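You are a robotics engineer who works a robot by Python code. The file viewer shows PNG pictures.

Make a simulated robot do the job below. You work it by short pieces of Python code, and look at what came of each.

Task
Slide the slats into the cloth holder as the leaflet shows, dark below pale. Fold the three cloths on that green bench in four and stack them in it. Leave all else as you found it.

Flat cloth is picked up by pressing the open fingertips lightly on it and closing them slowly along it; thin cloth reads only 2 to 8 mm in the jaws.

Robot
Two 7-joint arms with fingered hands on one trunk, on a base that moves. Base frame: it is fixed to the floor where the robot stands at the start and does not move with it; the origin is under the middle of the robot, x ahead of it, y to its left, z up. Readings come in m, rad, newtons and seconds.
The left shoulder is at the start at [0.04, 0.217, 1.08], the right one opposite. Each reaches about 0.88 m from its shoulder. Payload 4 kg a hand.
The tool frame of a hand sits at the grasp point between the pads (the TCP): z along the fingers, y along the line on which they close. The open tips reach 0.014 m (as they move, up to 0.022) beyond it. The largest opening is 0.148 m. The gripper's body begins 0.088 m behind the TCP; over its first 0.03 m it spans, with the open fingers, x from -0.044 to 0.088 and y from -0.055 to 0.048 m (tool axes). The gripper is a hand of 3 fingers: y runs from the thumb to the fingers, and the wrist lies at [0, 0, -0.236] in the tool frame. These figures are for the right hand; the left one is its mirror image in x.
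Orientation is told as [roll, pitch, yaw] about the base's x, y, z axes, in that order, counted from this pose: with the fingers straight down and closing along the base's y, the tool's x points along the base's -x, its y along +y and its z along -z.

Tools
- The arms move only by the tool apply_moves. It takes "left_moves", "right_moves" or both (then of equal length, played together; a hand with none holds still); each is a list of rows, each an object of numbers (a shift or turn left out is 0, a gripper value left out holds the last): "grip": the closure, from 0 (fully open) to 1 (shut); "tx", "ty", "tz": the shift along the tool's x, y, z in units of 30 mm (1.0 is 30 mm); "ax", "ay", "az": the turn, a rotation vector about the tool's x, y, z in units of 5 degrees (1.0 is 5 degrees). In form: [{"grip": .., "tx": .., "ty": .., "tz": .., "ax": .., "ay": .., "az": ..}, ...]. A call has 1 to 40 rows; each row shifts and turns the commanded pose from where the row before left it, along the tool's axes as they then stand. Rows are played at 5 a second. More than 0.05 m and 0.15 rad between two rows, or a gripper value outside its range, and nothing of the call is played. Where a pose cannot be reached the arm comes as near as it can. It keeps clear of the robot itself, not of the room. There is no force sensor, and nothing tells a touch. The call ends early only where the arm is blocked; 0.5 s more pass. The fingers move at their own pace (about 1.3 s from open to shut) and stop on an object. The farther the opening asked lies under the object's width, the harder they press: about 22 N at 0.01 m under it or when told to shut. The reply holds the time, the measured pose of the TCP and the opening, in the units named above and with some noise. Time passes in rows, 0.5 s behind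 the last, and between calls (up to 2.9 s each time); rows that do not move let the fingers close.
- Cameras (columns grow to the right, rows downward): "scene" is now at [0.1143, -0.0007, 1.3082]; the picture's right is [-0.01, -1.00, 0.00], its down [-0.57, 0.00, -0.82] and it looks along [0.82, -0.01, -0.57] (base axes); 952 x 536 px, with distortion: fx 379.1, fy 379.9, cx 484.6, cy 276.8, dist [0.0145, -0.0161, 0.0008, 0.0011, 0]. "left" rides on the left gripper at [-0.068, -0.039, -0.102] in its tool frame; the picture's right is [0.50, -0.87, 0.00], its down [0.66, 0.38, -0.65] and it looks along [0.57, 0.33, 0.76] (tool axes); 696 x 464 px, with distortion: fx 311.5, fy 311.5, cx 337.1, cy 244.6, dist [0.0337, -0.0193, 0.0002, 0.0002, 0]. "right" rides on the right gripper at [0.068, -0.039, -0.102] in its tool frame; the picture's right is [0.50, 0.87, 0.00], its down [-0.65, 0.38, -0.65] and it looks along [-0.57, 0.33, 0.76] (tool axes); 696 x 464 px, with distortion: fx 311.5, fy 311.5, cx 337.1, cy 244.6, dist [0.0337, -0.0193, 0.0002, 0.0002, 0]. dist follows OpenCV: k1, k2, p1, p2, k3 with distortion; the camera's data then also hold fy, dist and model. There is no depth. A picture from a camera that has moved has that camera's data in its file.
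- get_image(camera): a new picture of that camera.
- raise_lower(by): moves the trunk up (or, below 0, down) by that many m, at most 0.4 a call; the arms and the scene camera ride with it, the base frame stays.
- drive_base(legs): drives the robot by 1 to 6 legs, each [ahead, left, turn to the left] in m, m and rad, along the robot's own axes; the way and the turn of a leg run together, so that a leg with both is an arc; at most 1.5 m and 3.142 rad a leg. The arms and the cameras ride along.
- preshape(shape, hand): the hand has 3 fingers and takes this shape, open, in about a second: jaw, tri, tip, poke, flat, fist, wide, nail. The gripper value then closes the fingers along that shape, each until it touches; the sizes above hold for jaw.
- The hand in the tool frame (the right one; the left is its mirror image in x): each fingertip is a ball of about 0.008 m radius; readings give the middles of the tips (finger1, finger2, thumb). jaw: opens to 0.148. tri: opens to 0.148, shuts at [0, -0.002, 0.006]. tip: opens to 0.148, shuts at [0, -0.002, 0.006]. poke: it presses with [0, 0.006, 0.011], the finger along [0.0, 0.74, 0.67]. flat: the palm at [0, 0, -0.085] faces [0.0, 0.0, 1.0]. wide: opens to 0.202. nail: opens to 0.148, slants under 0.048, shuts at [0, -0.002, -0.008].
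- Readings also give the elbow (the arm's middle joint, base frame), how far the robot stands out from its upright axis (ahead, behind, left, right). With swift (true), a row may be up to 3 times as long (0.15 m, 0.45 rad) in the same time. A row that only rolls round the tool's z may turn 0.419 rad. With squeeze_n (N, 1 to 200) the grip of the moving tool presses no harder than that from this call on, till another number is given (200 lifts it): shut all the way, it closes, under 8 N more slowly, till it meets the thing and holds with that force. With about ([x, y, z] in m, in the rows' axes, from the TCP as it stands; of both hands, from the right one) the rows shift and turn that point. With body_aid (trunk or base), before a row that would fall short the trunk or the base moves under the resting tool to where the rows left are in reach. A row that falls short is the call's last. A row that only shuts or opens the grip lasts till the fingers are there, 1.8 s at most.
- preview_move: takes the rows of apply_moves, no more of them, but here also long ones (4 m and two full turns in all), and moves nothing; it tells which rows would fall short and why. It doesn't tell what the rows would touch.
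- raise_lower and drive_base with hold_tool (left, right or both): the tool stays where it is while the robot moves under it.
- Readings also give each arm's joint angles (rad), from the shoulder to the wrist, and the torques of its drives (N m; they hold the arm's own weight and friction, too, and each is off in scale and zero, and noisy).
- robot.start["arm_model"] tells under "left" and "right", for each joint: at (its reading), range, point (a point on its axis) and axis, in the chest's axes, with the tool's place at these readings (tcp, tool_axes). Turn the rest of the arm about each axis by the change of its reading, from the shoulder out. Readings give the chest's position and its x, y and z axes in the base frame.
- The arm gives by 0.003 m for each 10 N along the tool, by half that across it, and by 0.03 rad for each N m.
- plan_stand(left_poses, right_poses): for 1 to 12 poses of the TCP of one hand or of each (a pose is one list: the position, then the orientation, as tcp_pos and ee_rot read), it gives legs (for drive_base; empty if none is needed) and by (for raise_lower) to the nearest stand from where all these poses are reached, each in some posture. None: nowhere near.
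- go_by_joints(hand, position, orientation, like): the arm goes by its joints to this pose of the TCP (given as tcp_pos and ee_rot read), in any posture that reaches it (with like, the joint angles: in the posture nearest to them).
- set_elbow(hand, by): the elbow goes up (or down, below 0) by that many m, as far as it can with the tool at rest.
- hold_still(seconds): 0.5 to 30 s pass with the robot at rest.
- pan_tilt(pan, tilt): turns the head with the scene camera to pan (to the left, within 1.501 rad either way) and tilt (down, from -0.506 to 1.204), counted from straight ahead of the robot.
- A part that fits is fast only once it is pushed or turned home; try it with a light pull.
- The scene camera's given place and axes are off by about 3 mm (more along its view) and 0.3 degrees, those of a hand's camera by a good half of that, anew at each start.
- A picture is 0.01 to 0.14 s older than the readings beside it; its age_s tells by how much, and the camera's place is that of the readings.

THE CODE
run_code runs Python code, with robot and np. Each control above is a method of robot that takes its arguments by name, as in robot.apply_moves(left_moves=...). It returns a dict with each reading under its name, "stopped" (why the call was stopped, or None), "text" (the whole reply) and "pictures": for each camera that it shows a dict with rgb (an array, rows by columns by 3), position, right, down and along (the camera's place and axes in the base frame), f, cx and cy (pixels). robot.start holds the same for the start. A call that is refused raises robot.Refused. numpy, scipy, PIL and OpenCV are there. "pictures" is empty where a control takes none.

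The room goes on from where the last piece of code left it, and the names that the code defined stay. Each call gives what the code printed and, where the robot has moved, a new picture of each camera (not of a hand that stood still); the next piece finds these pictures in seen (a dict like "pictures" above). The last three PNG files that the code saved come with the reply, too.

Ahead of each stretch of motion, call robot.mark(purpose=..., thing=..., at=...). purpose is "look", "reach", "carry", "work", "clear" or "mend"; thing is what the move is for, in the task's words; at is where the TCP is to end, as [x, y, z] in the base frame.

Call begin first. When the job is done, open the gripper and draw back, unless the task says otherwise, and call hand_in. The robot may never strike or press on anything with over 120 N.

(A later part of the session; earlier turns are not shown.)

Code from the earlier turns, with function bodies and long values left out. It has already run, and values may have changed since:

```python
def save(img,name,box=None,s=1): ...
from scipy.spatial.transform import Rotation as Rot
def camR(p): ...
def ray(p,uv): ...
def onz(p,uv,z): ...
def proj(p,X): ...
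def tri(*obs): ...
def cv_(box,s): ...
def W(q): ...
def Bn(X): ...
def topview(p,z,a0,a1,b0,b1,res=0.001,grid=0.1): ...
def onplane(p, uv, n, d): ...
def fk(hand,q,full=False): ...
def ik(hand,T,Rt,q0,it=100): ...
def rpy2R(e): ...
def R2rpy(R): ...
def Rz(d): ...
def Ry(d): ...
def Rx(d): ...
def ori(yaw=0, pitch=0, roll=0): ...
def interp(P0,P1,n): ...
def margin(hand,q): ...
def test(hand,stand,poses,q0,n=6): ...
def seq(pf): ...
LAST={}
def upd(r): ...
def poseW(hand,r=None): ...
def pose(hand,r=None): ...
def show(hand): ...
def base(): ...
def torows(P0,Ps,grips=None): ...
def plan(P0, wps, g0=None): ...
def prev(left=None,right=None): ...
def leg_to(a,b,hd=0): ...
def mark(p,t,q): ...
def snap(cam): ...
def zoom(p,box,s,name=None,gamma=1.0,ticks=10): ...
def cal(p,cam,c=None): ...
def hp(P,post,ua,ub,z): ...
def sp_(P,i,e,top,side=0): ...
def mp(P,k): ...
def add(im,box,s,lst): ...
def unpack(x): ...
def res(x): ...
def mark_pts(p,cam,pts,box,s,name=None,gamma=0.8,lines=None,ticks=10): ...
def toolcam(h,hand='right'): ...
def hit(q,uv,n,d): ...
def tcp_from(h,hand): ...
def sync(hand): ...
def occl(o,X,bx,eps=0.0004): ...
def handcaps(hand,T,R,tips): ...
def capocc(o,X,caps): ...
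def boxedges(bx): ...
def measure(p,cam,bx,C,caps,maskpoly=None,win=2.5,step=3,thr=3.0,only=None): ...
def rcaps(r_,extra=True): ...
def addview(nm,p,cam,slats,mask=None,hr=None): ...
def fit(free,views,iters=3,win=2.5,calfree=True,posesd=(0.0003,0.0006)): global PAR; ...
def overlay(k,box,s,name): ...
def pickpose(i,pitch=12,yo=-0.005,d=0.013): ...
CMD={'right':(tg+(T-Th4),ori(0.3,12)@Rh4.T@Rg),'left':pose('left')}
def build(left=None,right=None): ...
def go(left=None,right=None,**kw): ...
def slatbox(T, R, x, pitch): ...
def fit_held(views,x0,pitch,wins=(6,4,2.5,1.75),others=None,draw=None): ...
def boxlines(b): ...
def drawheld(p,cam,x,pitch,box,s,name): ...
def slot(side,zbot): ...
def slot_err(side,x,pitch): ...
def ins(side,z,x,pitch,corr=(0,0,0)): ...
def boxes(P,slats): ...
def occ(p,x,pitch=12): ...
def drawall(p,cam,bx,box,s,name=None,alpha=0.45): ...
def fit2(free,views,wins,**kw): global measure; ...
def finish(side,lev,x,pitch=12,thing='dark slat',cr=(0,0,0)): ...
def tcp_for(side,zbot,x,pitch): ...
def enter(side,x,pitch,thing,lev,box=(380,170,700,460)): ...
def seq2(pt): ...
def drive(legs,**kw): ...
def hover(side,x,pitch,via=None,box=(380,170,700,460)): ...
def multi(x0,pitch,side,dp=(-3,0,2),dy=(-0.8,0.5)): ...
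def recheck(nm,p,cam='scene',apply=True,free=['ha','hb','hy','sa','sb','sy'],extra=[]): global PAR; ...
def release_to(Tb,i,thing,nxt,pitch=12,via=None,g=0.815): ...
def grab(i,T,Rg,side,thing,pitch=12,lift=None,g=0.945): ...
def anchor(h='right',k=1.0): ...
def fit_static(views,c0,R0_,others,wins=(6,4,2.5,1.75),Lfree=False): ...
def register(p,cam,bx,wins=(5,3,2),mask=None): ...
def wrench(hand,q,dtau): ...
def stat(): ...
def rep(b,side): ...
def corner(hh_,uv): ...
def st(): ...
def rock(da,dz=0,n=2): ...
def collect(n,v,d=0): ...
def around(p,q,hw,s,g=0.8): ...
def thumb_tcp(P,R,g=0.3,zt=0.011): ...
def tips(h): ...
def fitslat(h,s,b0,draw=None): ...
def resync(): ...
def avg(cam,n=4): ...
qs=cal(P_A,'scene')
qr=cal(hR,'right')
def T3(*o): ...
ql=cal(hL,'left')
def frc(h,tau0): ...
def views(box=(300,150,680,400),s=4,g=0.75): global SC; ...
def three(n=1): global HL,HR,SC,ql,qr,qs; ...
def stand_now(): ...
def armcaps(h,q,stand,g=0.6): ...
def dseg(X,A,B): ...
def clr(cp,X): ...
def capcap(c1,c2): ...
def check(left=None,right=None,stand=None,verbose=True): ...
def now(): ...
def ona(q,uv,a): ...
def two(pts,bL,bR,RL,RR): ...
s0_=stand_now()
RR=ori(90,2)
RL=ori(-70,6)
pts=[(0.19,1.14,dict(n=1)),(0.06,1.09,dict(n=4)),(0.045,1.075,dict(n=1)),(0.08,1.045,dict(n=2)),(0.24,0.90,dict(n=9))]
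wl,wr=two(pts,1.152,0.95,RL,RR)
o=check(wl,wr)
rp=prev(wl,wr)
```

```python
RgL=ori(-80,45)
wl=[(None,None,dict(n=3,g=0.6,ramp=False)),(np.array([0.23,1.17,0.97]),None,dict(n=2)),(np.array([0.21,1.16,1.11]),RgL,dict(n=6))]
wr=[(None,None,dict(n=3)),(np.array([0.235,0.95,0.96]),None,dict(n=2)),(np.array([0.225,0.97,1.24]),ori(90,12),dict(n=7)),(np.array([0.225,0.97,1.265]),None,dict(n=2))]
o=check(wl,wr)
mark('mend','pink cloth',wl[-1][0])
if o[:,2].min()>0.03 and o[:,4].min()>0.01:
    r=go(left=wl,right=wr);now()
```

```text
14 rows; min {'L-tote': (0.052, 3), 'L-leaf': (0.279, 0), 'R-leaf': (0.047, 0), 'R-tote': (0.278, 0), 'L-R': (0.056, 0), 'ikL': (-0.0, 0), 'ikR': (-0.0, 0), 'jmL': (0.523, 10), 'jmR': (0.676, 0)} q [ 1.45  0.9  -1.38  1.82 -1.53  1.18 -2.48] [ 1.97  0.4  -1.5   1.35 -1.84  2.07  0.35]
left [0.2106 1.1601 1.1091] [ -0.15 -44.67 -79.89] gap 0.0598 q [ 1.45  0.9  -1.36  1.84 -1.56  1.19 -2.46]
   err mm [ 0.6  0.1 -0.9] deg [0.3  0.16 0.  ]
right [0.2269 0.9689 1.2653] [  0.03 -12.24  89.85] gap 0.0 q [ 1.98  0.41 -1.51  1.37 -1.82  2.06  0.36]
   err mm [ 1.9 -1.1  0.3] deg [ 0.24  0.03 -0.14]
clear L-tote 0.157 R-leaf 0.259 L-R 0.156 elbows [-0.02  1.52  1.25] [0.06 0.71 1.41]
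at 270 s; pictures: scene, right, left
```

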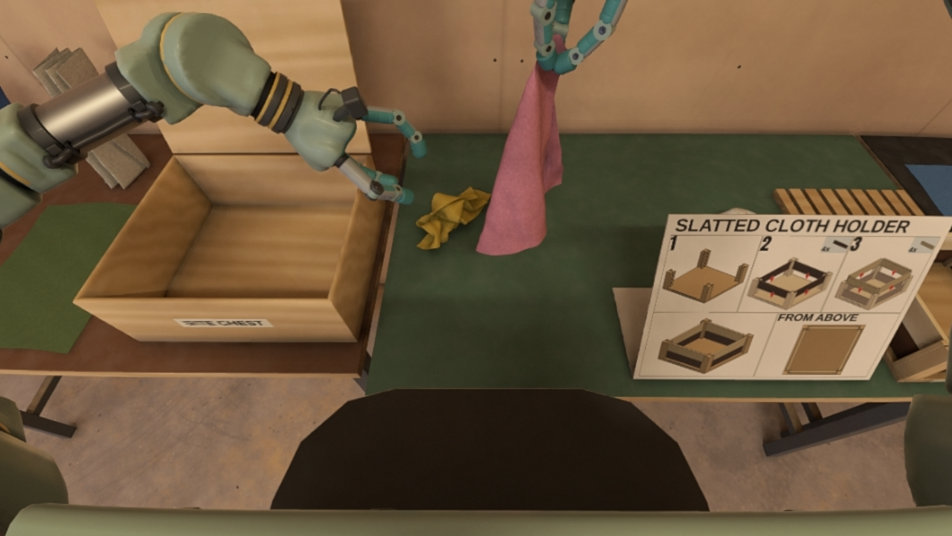

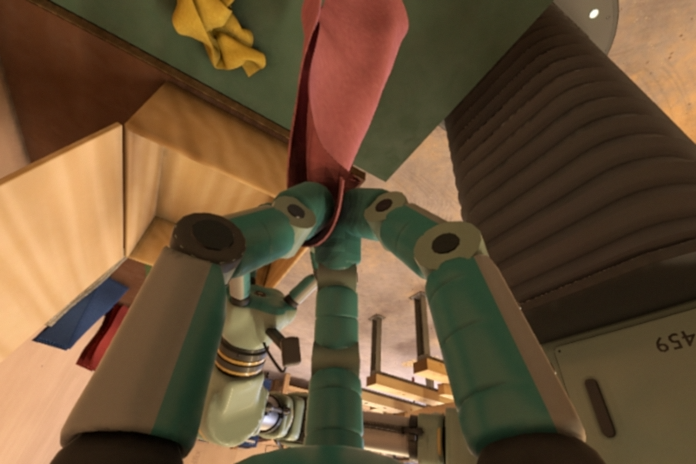

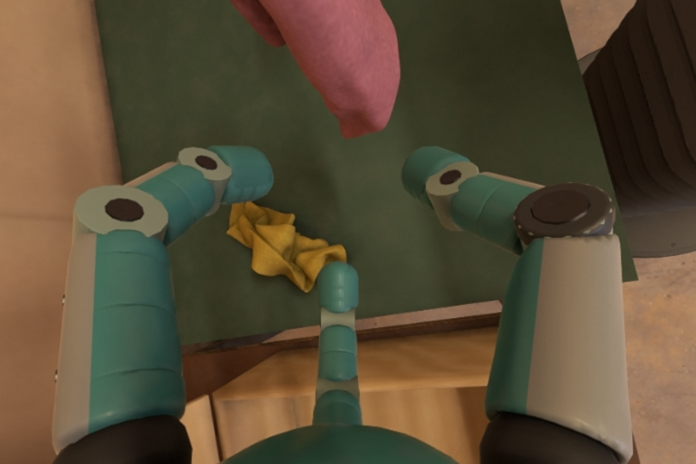

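```python
three();three()
zoom(SC,(450,40,610,270),4.5,'a.png',0.75,10);zoom(HL,(200,0,440,160),4.5,'b.png',0.7,10);zoom(HR,(250,0,450,260),4,'c.png',0.7,10)
```

```text
at 277 s; pictures: a.png, b.png, c.png
```

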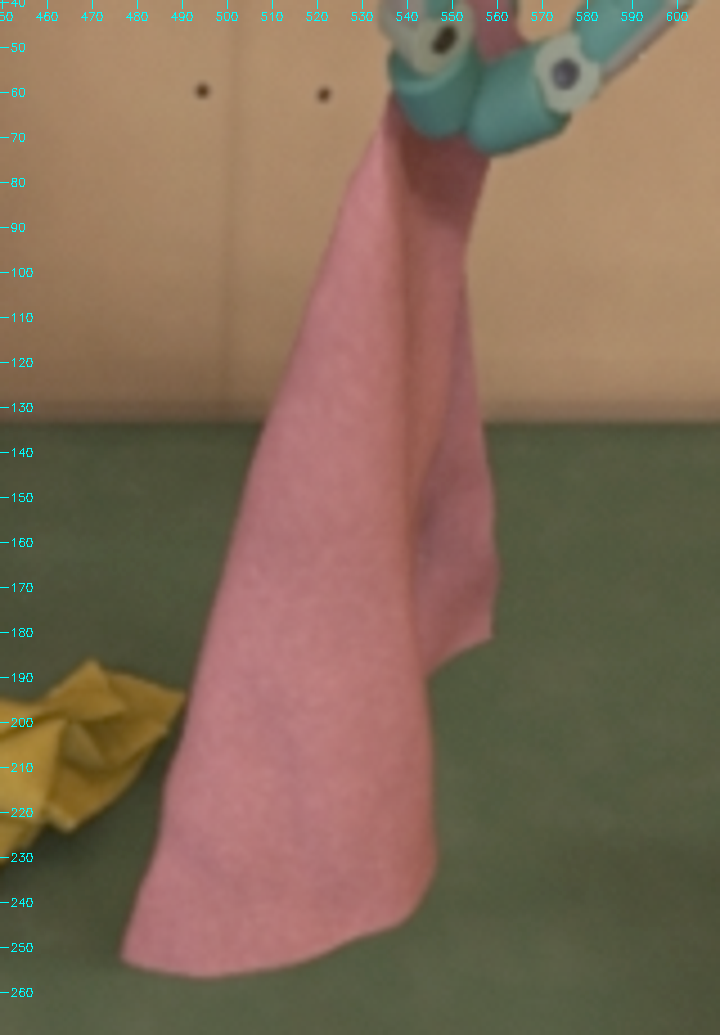

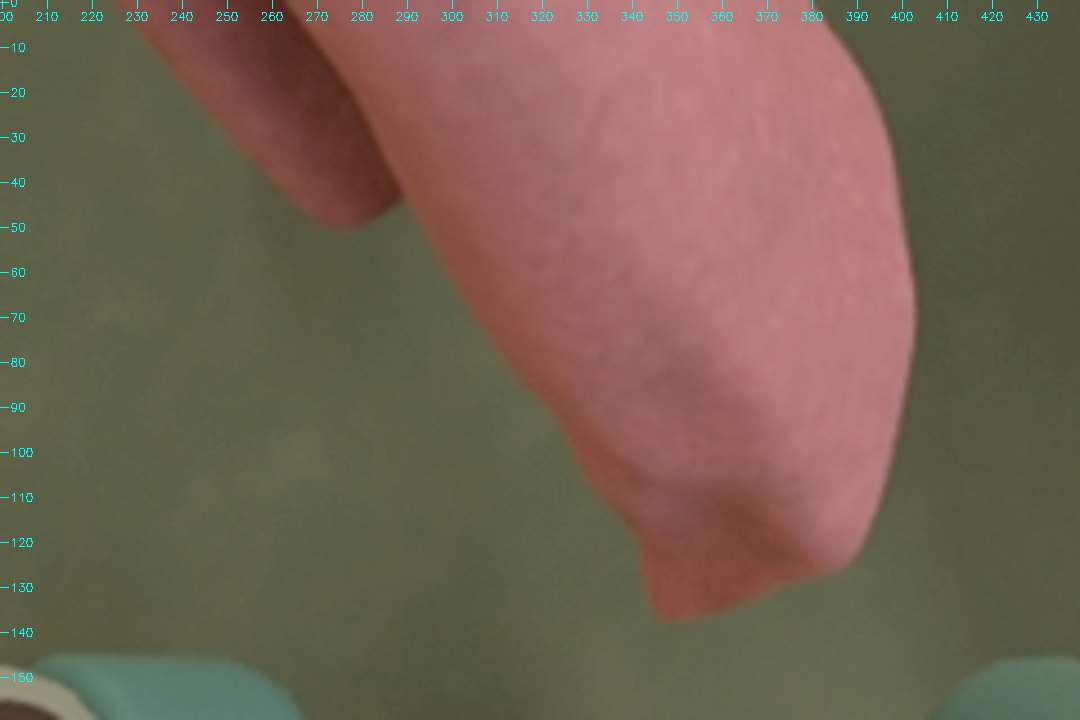

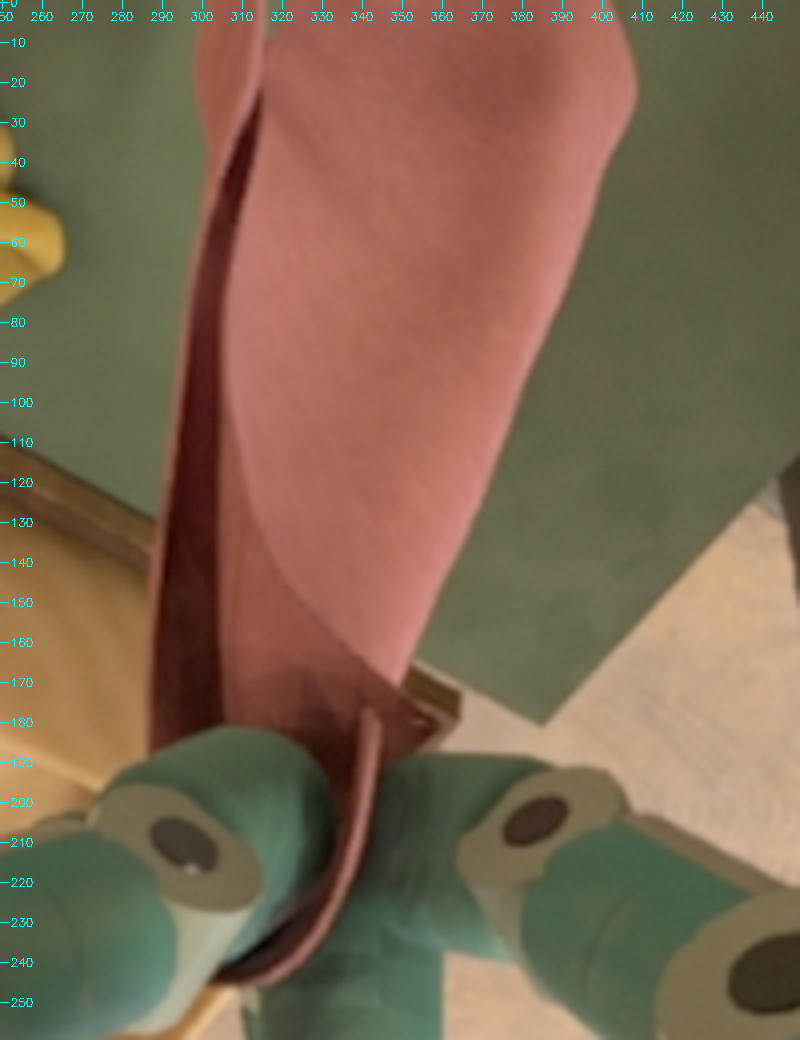

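```python
for a_ in(0.22,0.25,0.28): print(ona(qs,(559,181),a_).round(3),ona(qs,(477,253),a_).round(3))
Rn=CMD['right'][1]
def roll_to(R,deg): return R@Rot.from_rotvec([0,0,-np.radians(deg)]).as_matrix()   # deg>0: CCW seen from above (fingers down)
angs=np.cumsum([8,16,22,23,23,23,22,17,11])
wr=[(None,roll_to(Rn,a_),dict(n=1)) for a_ in angs]
o=check(None,wr)
r=go(right=wr);now()
```

```text
[0.22  0.939 1.09 ] [0.22  1.06  0.918]
[0.25  0.931 1.063] [0.25  1.061 0.879]
[0.28  0.924 1.036] [0.28  1.062 0.84 ]
9 rows; min {'L-tote': (0.157, 0), 'L-leaf': (0.351, 0), 'R-leaf': (0.252, 6), 'R-tote': (0.343, 5), 'L-R': (0.151, 5), 'ikL': (0.0, 0), 'ikR': (-0.0, 8), 'jmL': (0.539, 0), 'jmR': (0.495, 8)} q [ 1.45  0.9  -1.36  1.84 -1.56  1.19 -2.46] [ 2.04  0.4  -1.64  1.35 -1.68  1.95 -2.51]
right [0.2235 0.9689 1.2656] [  -3.23   11.59 -105.45] gap 0.0 q [ 2.06  0.41 -1.64  1.38 -1.68  1.95 -2.5 ]
   err mm [-1.5 -1.1  0.6] deg [ 0.02  0.07 -0.11]
clear L-tote 0.154 R-leaf 0.258 L-R 0.170 elbows [-0.01  1.52  1.24] [0.05 0.71 1.43]
at 284 s; pictures: scene, right
```

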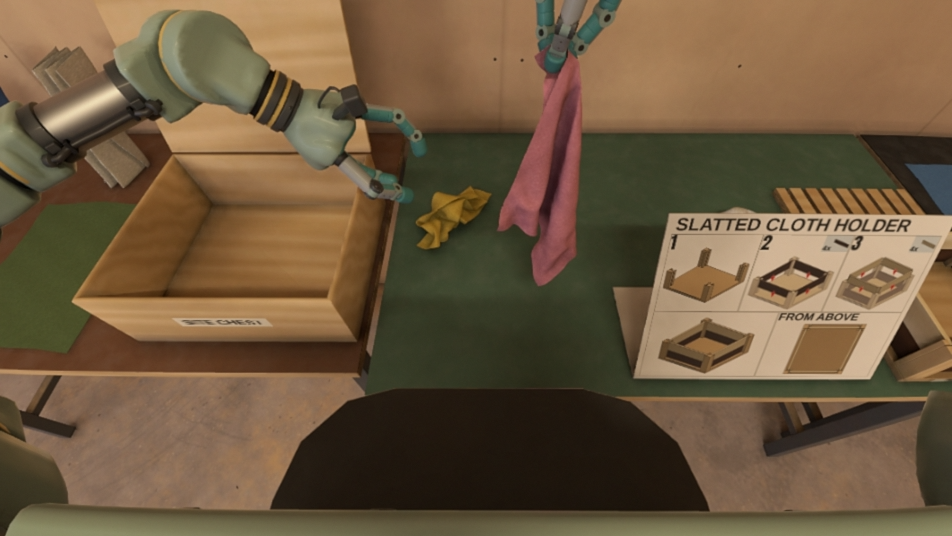

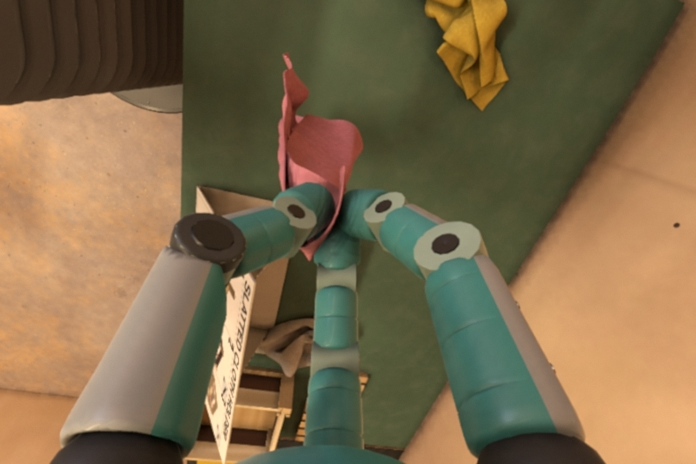

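```python
three();three()
zoom(SC,(470,130,610,300),6,'a.png',0.75,10);save(HL['rgb'],'b.png',s=1.5);zoom(HR,(240,30,400,230),5,'c.png',0.7,10)
```

```text
at 290 s; pictures: a.png, b.png, c.png
```

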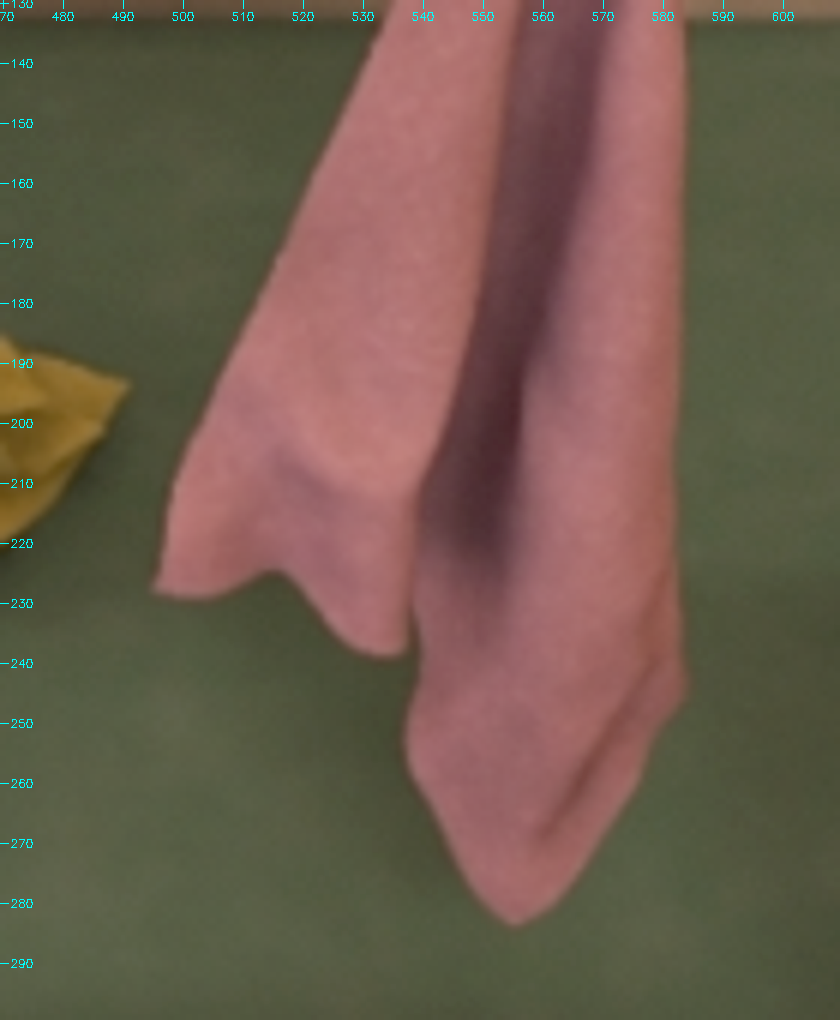

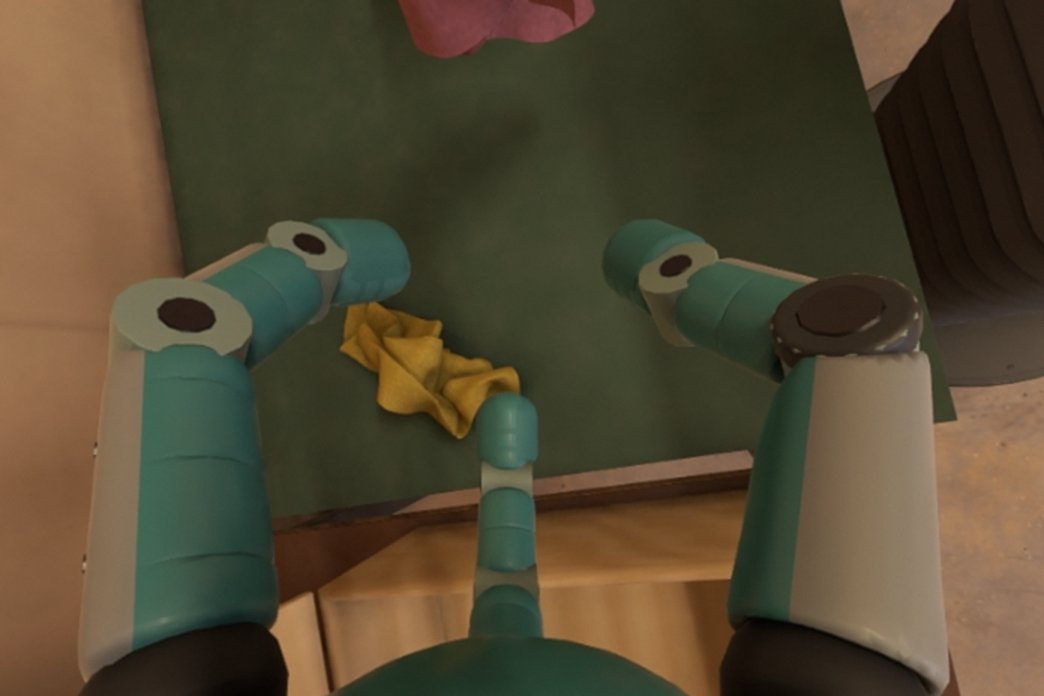

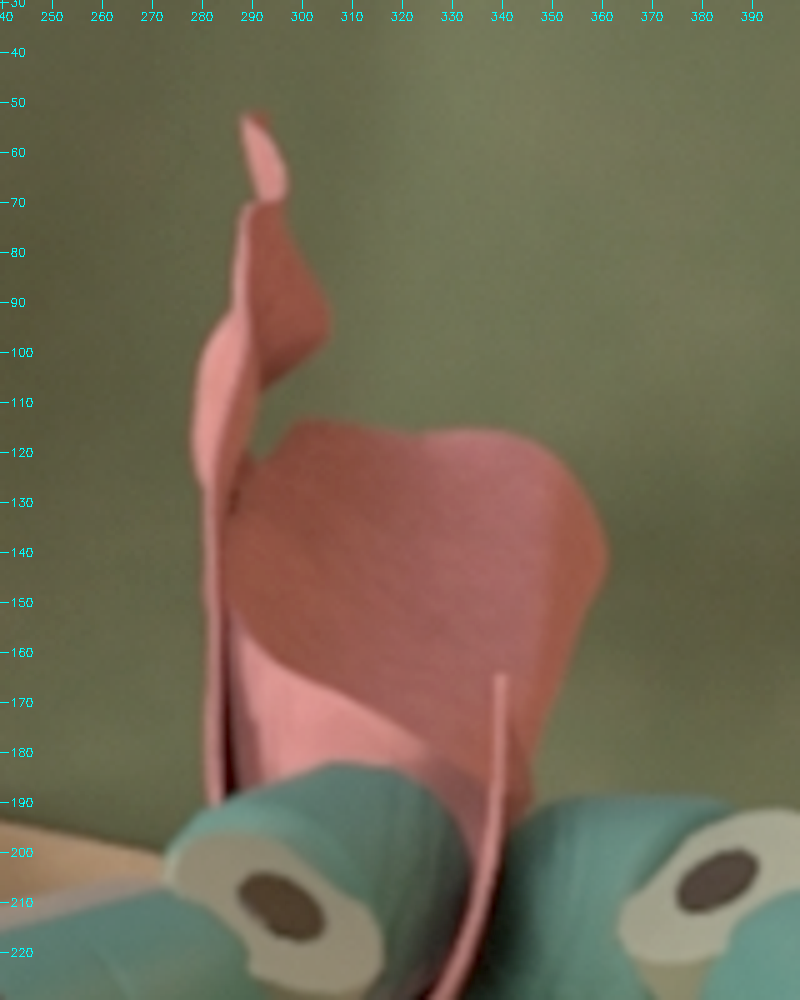

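```python
C1,e=T3((qs,(495,228)),(qr,(292,52)),(ql,(384,17)));print(C1,e,T3((qs,(495,228)),(qr,(292,52))))
RgL=ori(-88,48)
Tg=C1+np.array([0.0,-0.021,0.018])-0.004*RgL[:,2]
wl=[(Tg-0.06*RgL[:,2],RgL,dict(n=3,g=0.66))]
o=check(wl+[(Tg,RgL)],None)
mark('reach','pink cloth',Tg)
r=go(left=wl);now();three()
zoom(SC,(420,130,610,300),5,'a.png',0.75,10);zoom(HL,(240,0,460,240),4,'b.png',0.7,10);zoom(HR,(200,0,400,230),4,'c.png',0.7,10)
```

```text
[0.1782 1.0295 1.0335] [array([ 0.1, -0.2]), array([0.6, 0.2]), array([ 1.4, -0.2])] (array([0.1776, 1.0296, 1.0337]), [array([0.1, 0. ]), array([ 0. , -0.1])])
5 rows; min {'L-tote': (0.159, 0), 'L-leaf': (0.194, 4), 'R-leaf': (0.258, 0), 'R-tote': (0.37, 0), 'L-R': (0.098, 4), 'ikL': (-0.0, 0), 'ikR': (0.0, 0), 'jmL': (0.573, 0), 'jmR': (0.504, 0)} q [ 1.33  0.59 -1.42  1.84 -1.71  0.99 -2.26] [ 2.06  0.41 -1.64  1.38 -1.68  1.95 -2.5 ]
left [0.1753 1.0558 1.0942] [ -0.26 -47.96 -88.  ] gap 0.0504 q [ 1.39  0.71 -1.36  1.9  -1.62  1.09 -2.34]
   err mm [-1.2 -0.2 -0.2] deg [ 0.03  0.18 -0.19]
clear L-tote 0.201 R-leaf 0.257 L-R 0.106 elbows [0.03 1.47 1.22] [0.05 0.7  1.43]
at 295 s; pictures: scene, left, a.png, b.png, c.png
```

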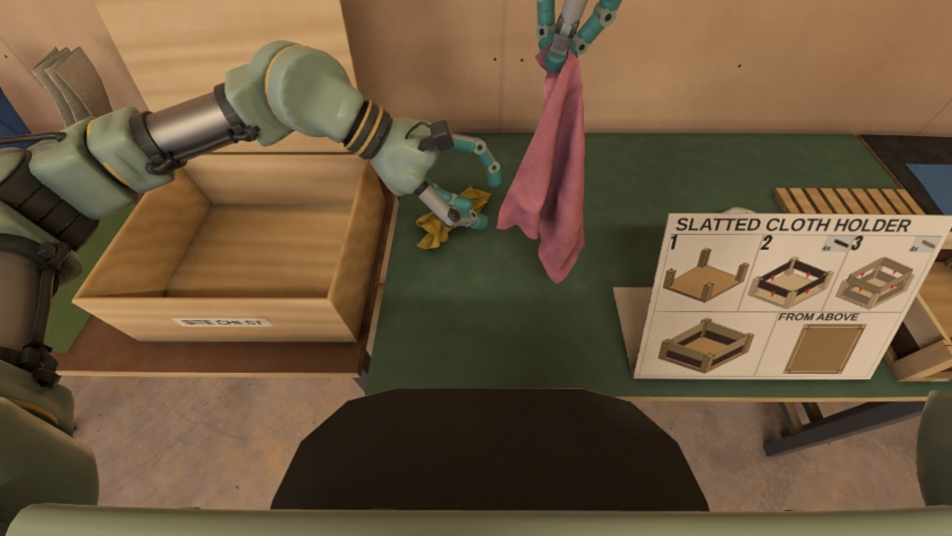

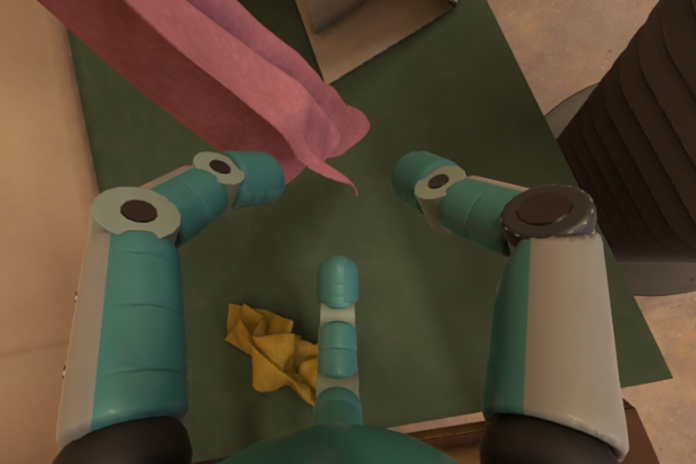

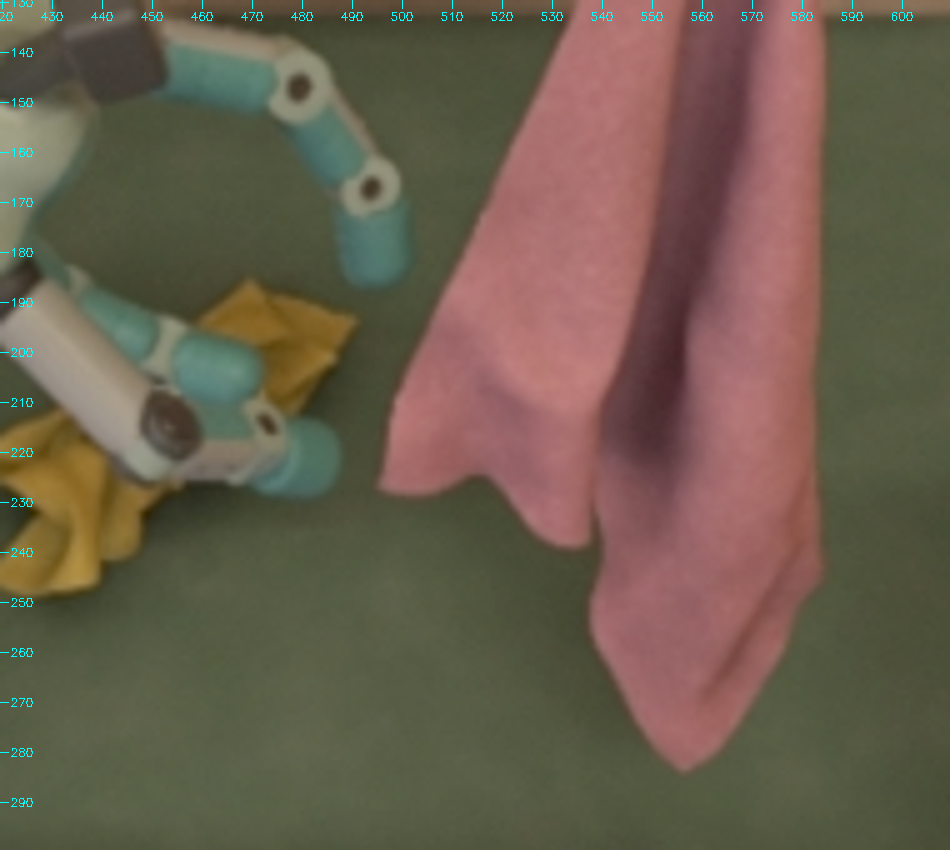

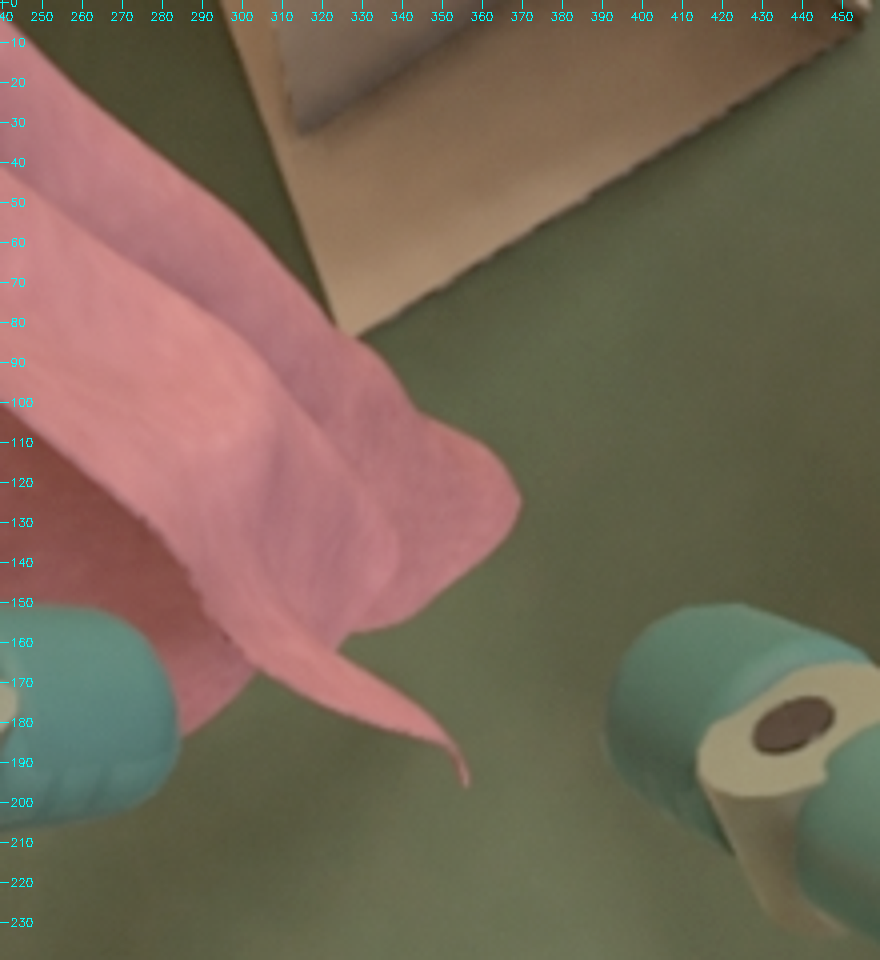

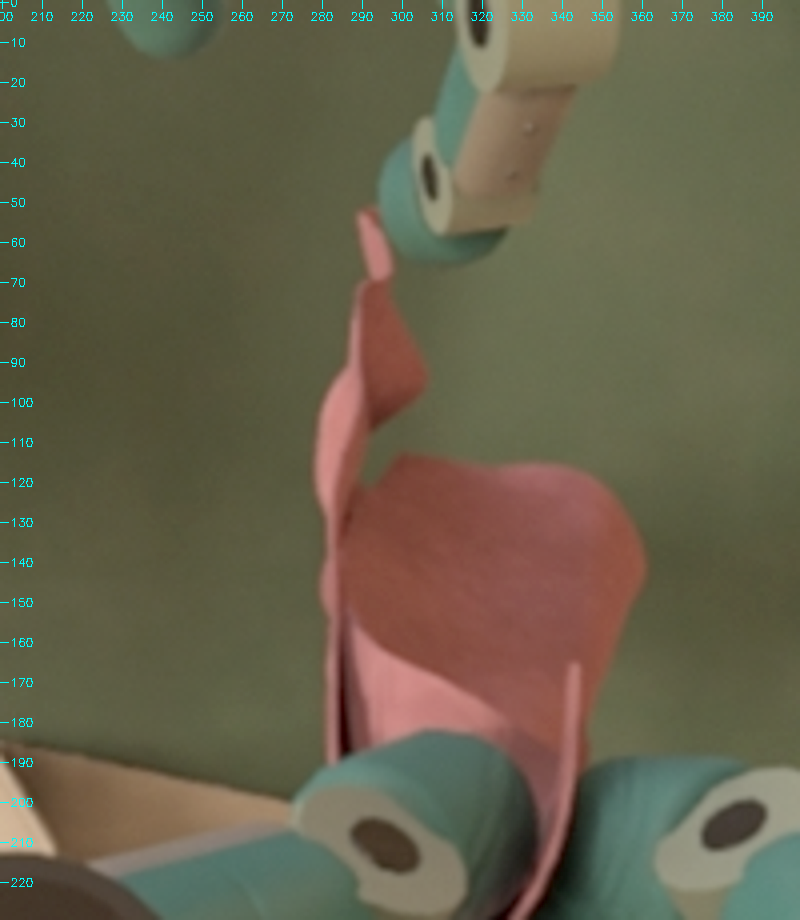

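```python
C1,e=T3((qs,(495.3,227.5)),(qr,(292,52)),(ql,(356,196)));print(C1,e)
Tg=C1+np.array([0.001,-0.021,0.020])-0.005*RgL[:,2]
r=go(left=[(Tg,RgL,dict(n=4,g=0.72)),(None,None,dict(n=4,g=1.0)),(None,None,dict(n=1))])
print(LAST['left_fingertips'],np.linalg.norm(tips('left').mean(0)-tips('right').mean(0)))
three();zoom(SC,(420,30,620,300),4,'a.png',0.75,10)
```

```text
[0.1783 1.0286 1.0341] [array([0.2, 0. ]), array([-0.3, -0.2]), array([-0.4,  0.7])]
left [0.1802 1.0091 1.0573] [ -0.2  -47.95 -88.11] gap 0.0032 q [ 1.34  0.59 -1.4   1.86 -1.72  1.01 -2.25]
   err mm [ 1.  -2.2 -0.1] deg [ 0.04  0.13 -0.26]
[[-0.0086, 0.0052, 0.0048], [0.0033, 0.0015, 0.0072], [0.0004, -0.0119, 0.0062]] 0.21246416084711445
at 305 s; pictures: scene, left, a.png
```

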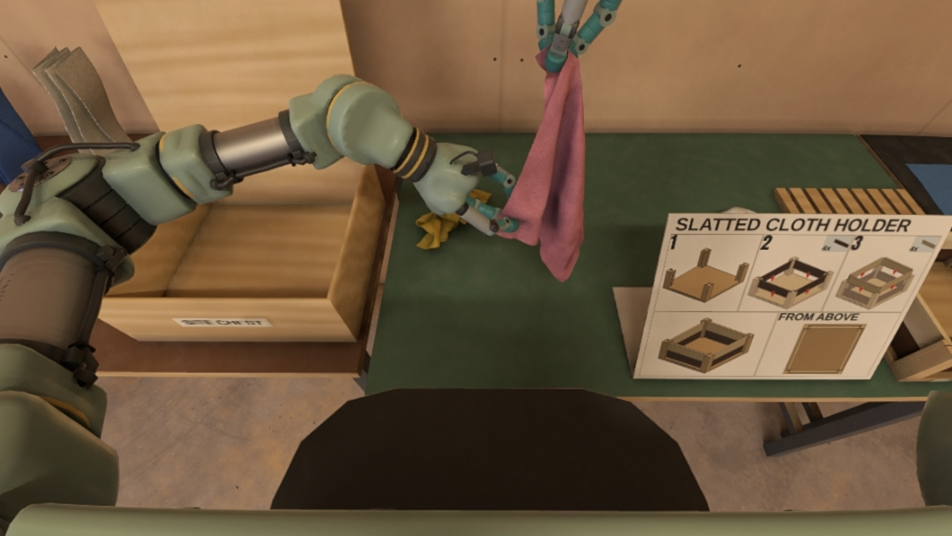

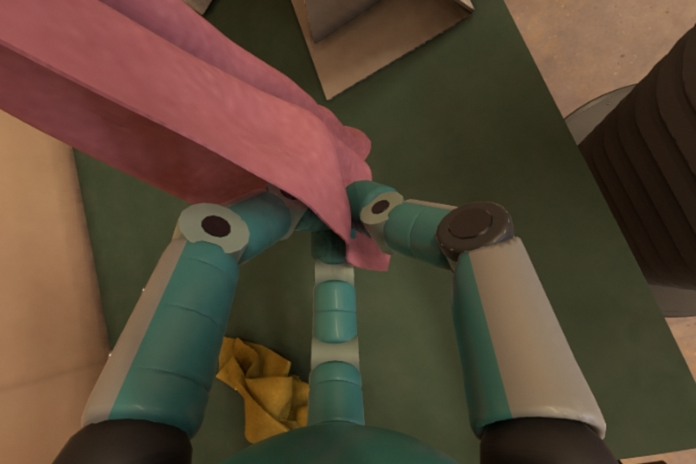

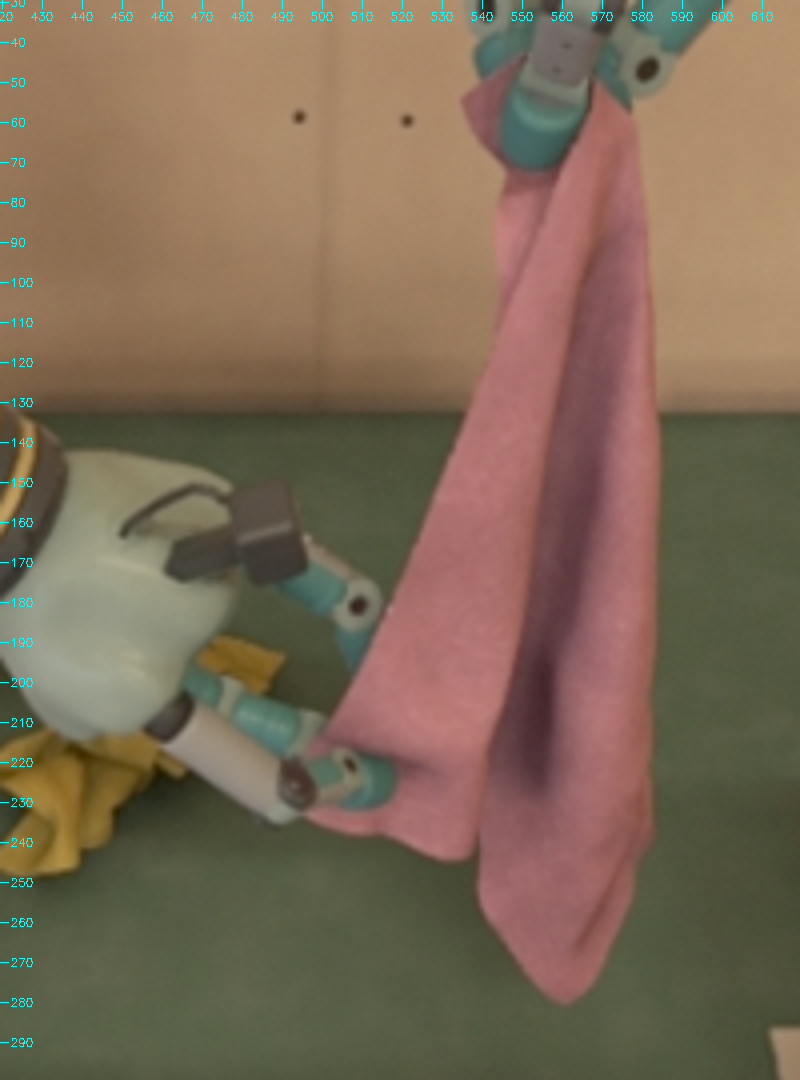

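```python
Rn2=CMD['right'][1]
angs=np.cumsum([11,17,22,23,23,23,22,16,8])
RL=ori(-88,8);RR=ori(90,4)
wr=[(None,roll_to(Rn2,-a_),dict(n=1)) for a_ in angs]+[(np.array([0.18,0.95,1.14]),RR,dict(n=5))]
wl=[(np.array([0.19,1.085,1.095]),ori(-88,36),dict(n=4)),(np.array([0.2,1.15,1.165]),ori(-88,20),dict(n=5)),(np.array([0.18,1.168,1.14]),RL,dict(n=5))]
o=check(wl,wr)
PL,_,_=plan(CMD['left'],wl,1);PR,_,_=plan(CMD['right'],wr,1);print([round(np.linalg.norm(a[0]-b[0]),3) for a,b in zip(PL,PR)])
mark('work','pink cloth',wl[-1][0])
if o[:,2].min()>0.03 and o[:,4].min()>0.01:
    r=go(left=wl,right=wr);now();three();zoom(SC,(340,90,640,360),4,'a.png',0.75,20)
```

```text
14 rows; min {'L-tote': (0.191, 3), 'L-leaf': (0.226, 0), 'R-leaf': (0.152, 13), 'R-tote': (0.343, 2), 'L-R': (0.082, 9), 'ikL': (-0.0, 4), 'ikR': (-0.0, 7), 'jmL': (0.444, 8), 'jmR': (0.681, 0)} q [ 1.89  0.61 -1.7   1.79 -1.78  1.74 -2.5 ] [ 1.81  0.49 -1.57  1.75 -1.94  1.92  0.65]
[np.float64(0.211), np.float64(0.208), np.float64(0.207), np.float64(0.208), np.float64(0.204), np.float64(0.202), np.float64(0.202), np.float64(0.204), np.float64(0.207), np.float64(0.205), np.float64(0.205), np.float64(0.207), np.float64(0.211), np.float64(0.218)]
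left [0.1813 1.1661 1.1399] [  0.09  -8.17 -88.22] gap 0.0032 q [ 1.9   0.62 -1.69  1.8  -1.79  1.74 -2.48]
   err mm [ 1.3 -1.9 -0.1] deg [-0.17 -0.09 -0.21]
right [0.1791 0.9493 1.1402] [-0.15 -4.38 89.84] gap 0.0 q [ 1.79  0.5  -1.54  1.77 -1.97  1.94  0.66]
   err mm [-0.9 -0.7  0.2] deg [ 0.38 -0.15 -0.17]
clear L-tote 0.204 R-leaf 0.155 L-R 0.094 elbows [0.04 1.45 1.37] [0.07 0.67 1.34]
at 312 s; pictures: scene, right, left, a.png
```

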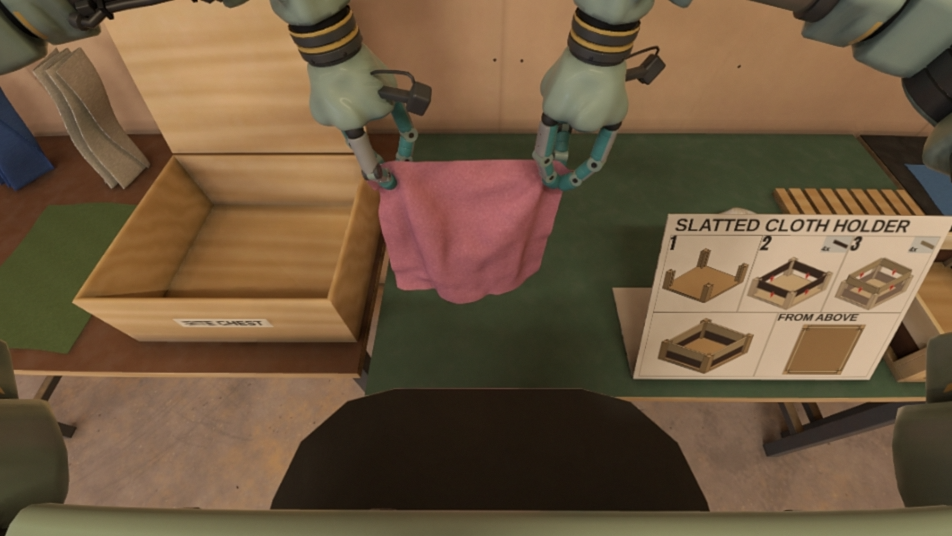

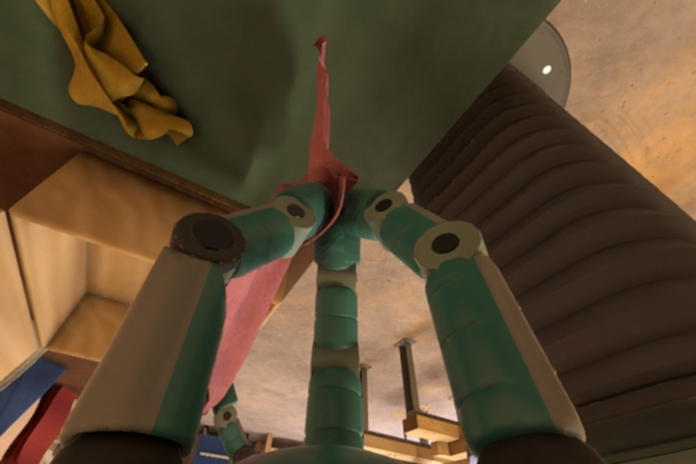

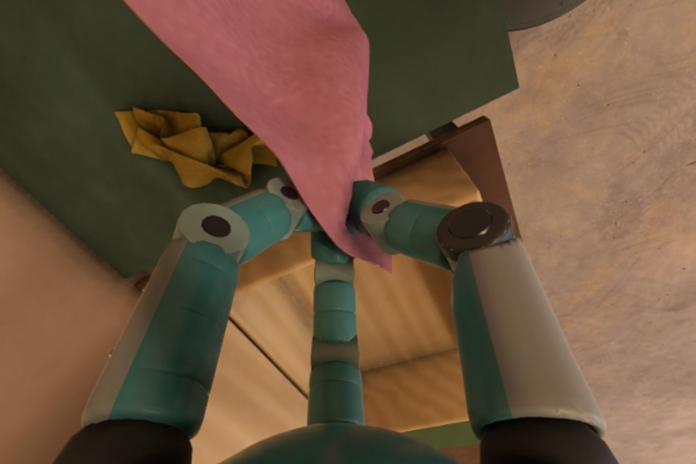

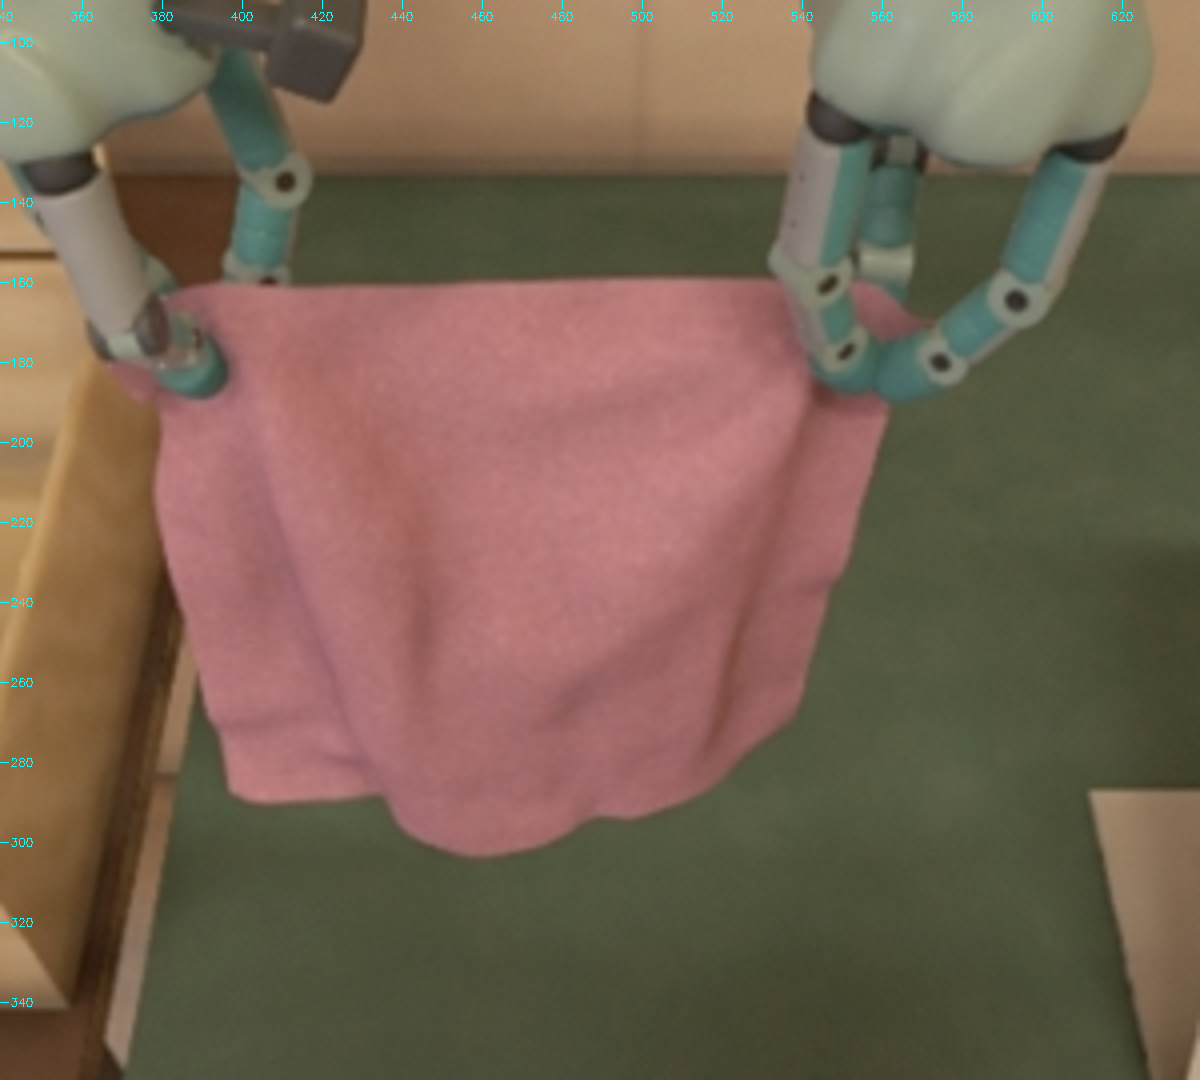

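```python
RR=ori(90,2);RL=ori(-88,4)
pts=[(0.16,1.13,dict(n=1)),(0.06,1.085,dict(n=3)),(0.045,1.07,dict(n=1)),(0.085,1.04,dict(n=2)),(0.25,0.895,dict(n=8))]
wl,wr=two(pts,1.173,0.948,RL,RR)
o=check(wl,wr);rp=prev(wl,wr)
if o[:,2].min()>0.03 and o[:,0].min()>0.02 and 'every row' in rp['text']:
    mark('work','pink cloth',wr[-1][0])
    r=go(left=wl,right=wr);now();three();zoom(SC,(340,160,640,400),4,'a.png',0.75,20)
    save(topview(qs,0.803,-0.02,0.42,0.8,1.3,0.0005,0.05),'b.png')
```

```text
15 rows; min {'L-tote': (0.05, 14), 'L-leaf': (0.299, 12), 'R-leaf': (0.045, 14), 'R-tote': (0.28, 13), 'L-R': (0.088, 13), 'ikL': (-0.0, 14), 'ikR': (-0.0, 14), 'jmL': (0.164, 4), 'jmR': (0.211, 4)} q [ 1.46  0.45 -1.85  1.41 -1.97  1.39 -2.55] [ 1.37  0.36 -1.69  1.37 -2.16  1.57  0.57]
15 rows: every row is in reach
left fingertips at the last pose, as now bent (base frame): [[1.271, 0.645, 0.893], [1.278, 0.652, 0.889], [1.265, 0.656, 0.89]]
right fingertips at the last pose, as now bent (base frame): [[1.144, 0.462, 0.889], [1.151, 0.469, 0.889], [1.16, 0.458, 0.889]]
left [0.2504 1.1722 0.895 ] [ -0.06  -4.05 -88.17] gap 0.0032 q [ 1.47  0.46 -1.85  1.43 -1.98  1.39 -2.53]
   err mm [ 0.4 -0.8  0. ] deg [-0.05  0.06 -0.17]
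right [0.2512 0.9484 0.8953] [ 0.19 -2.07 89.83] gap 0.0 q [ 1.38  0.37 -1.69  1.39 -2.16  1.57  0.59]
   err mm [1.2 0.4 0.3] deg [ 0.07  0.19 -0.16]
clear L-tote 0.049 R-leaf 0.050 L-R 0.088 elbows [0.08 1.39 1.23] [0.09 0.72 1.2 ]
at 323 s; pictures: scene, right, left, a.png, b.png
```

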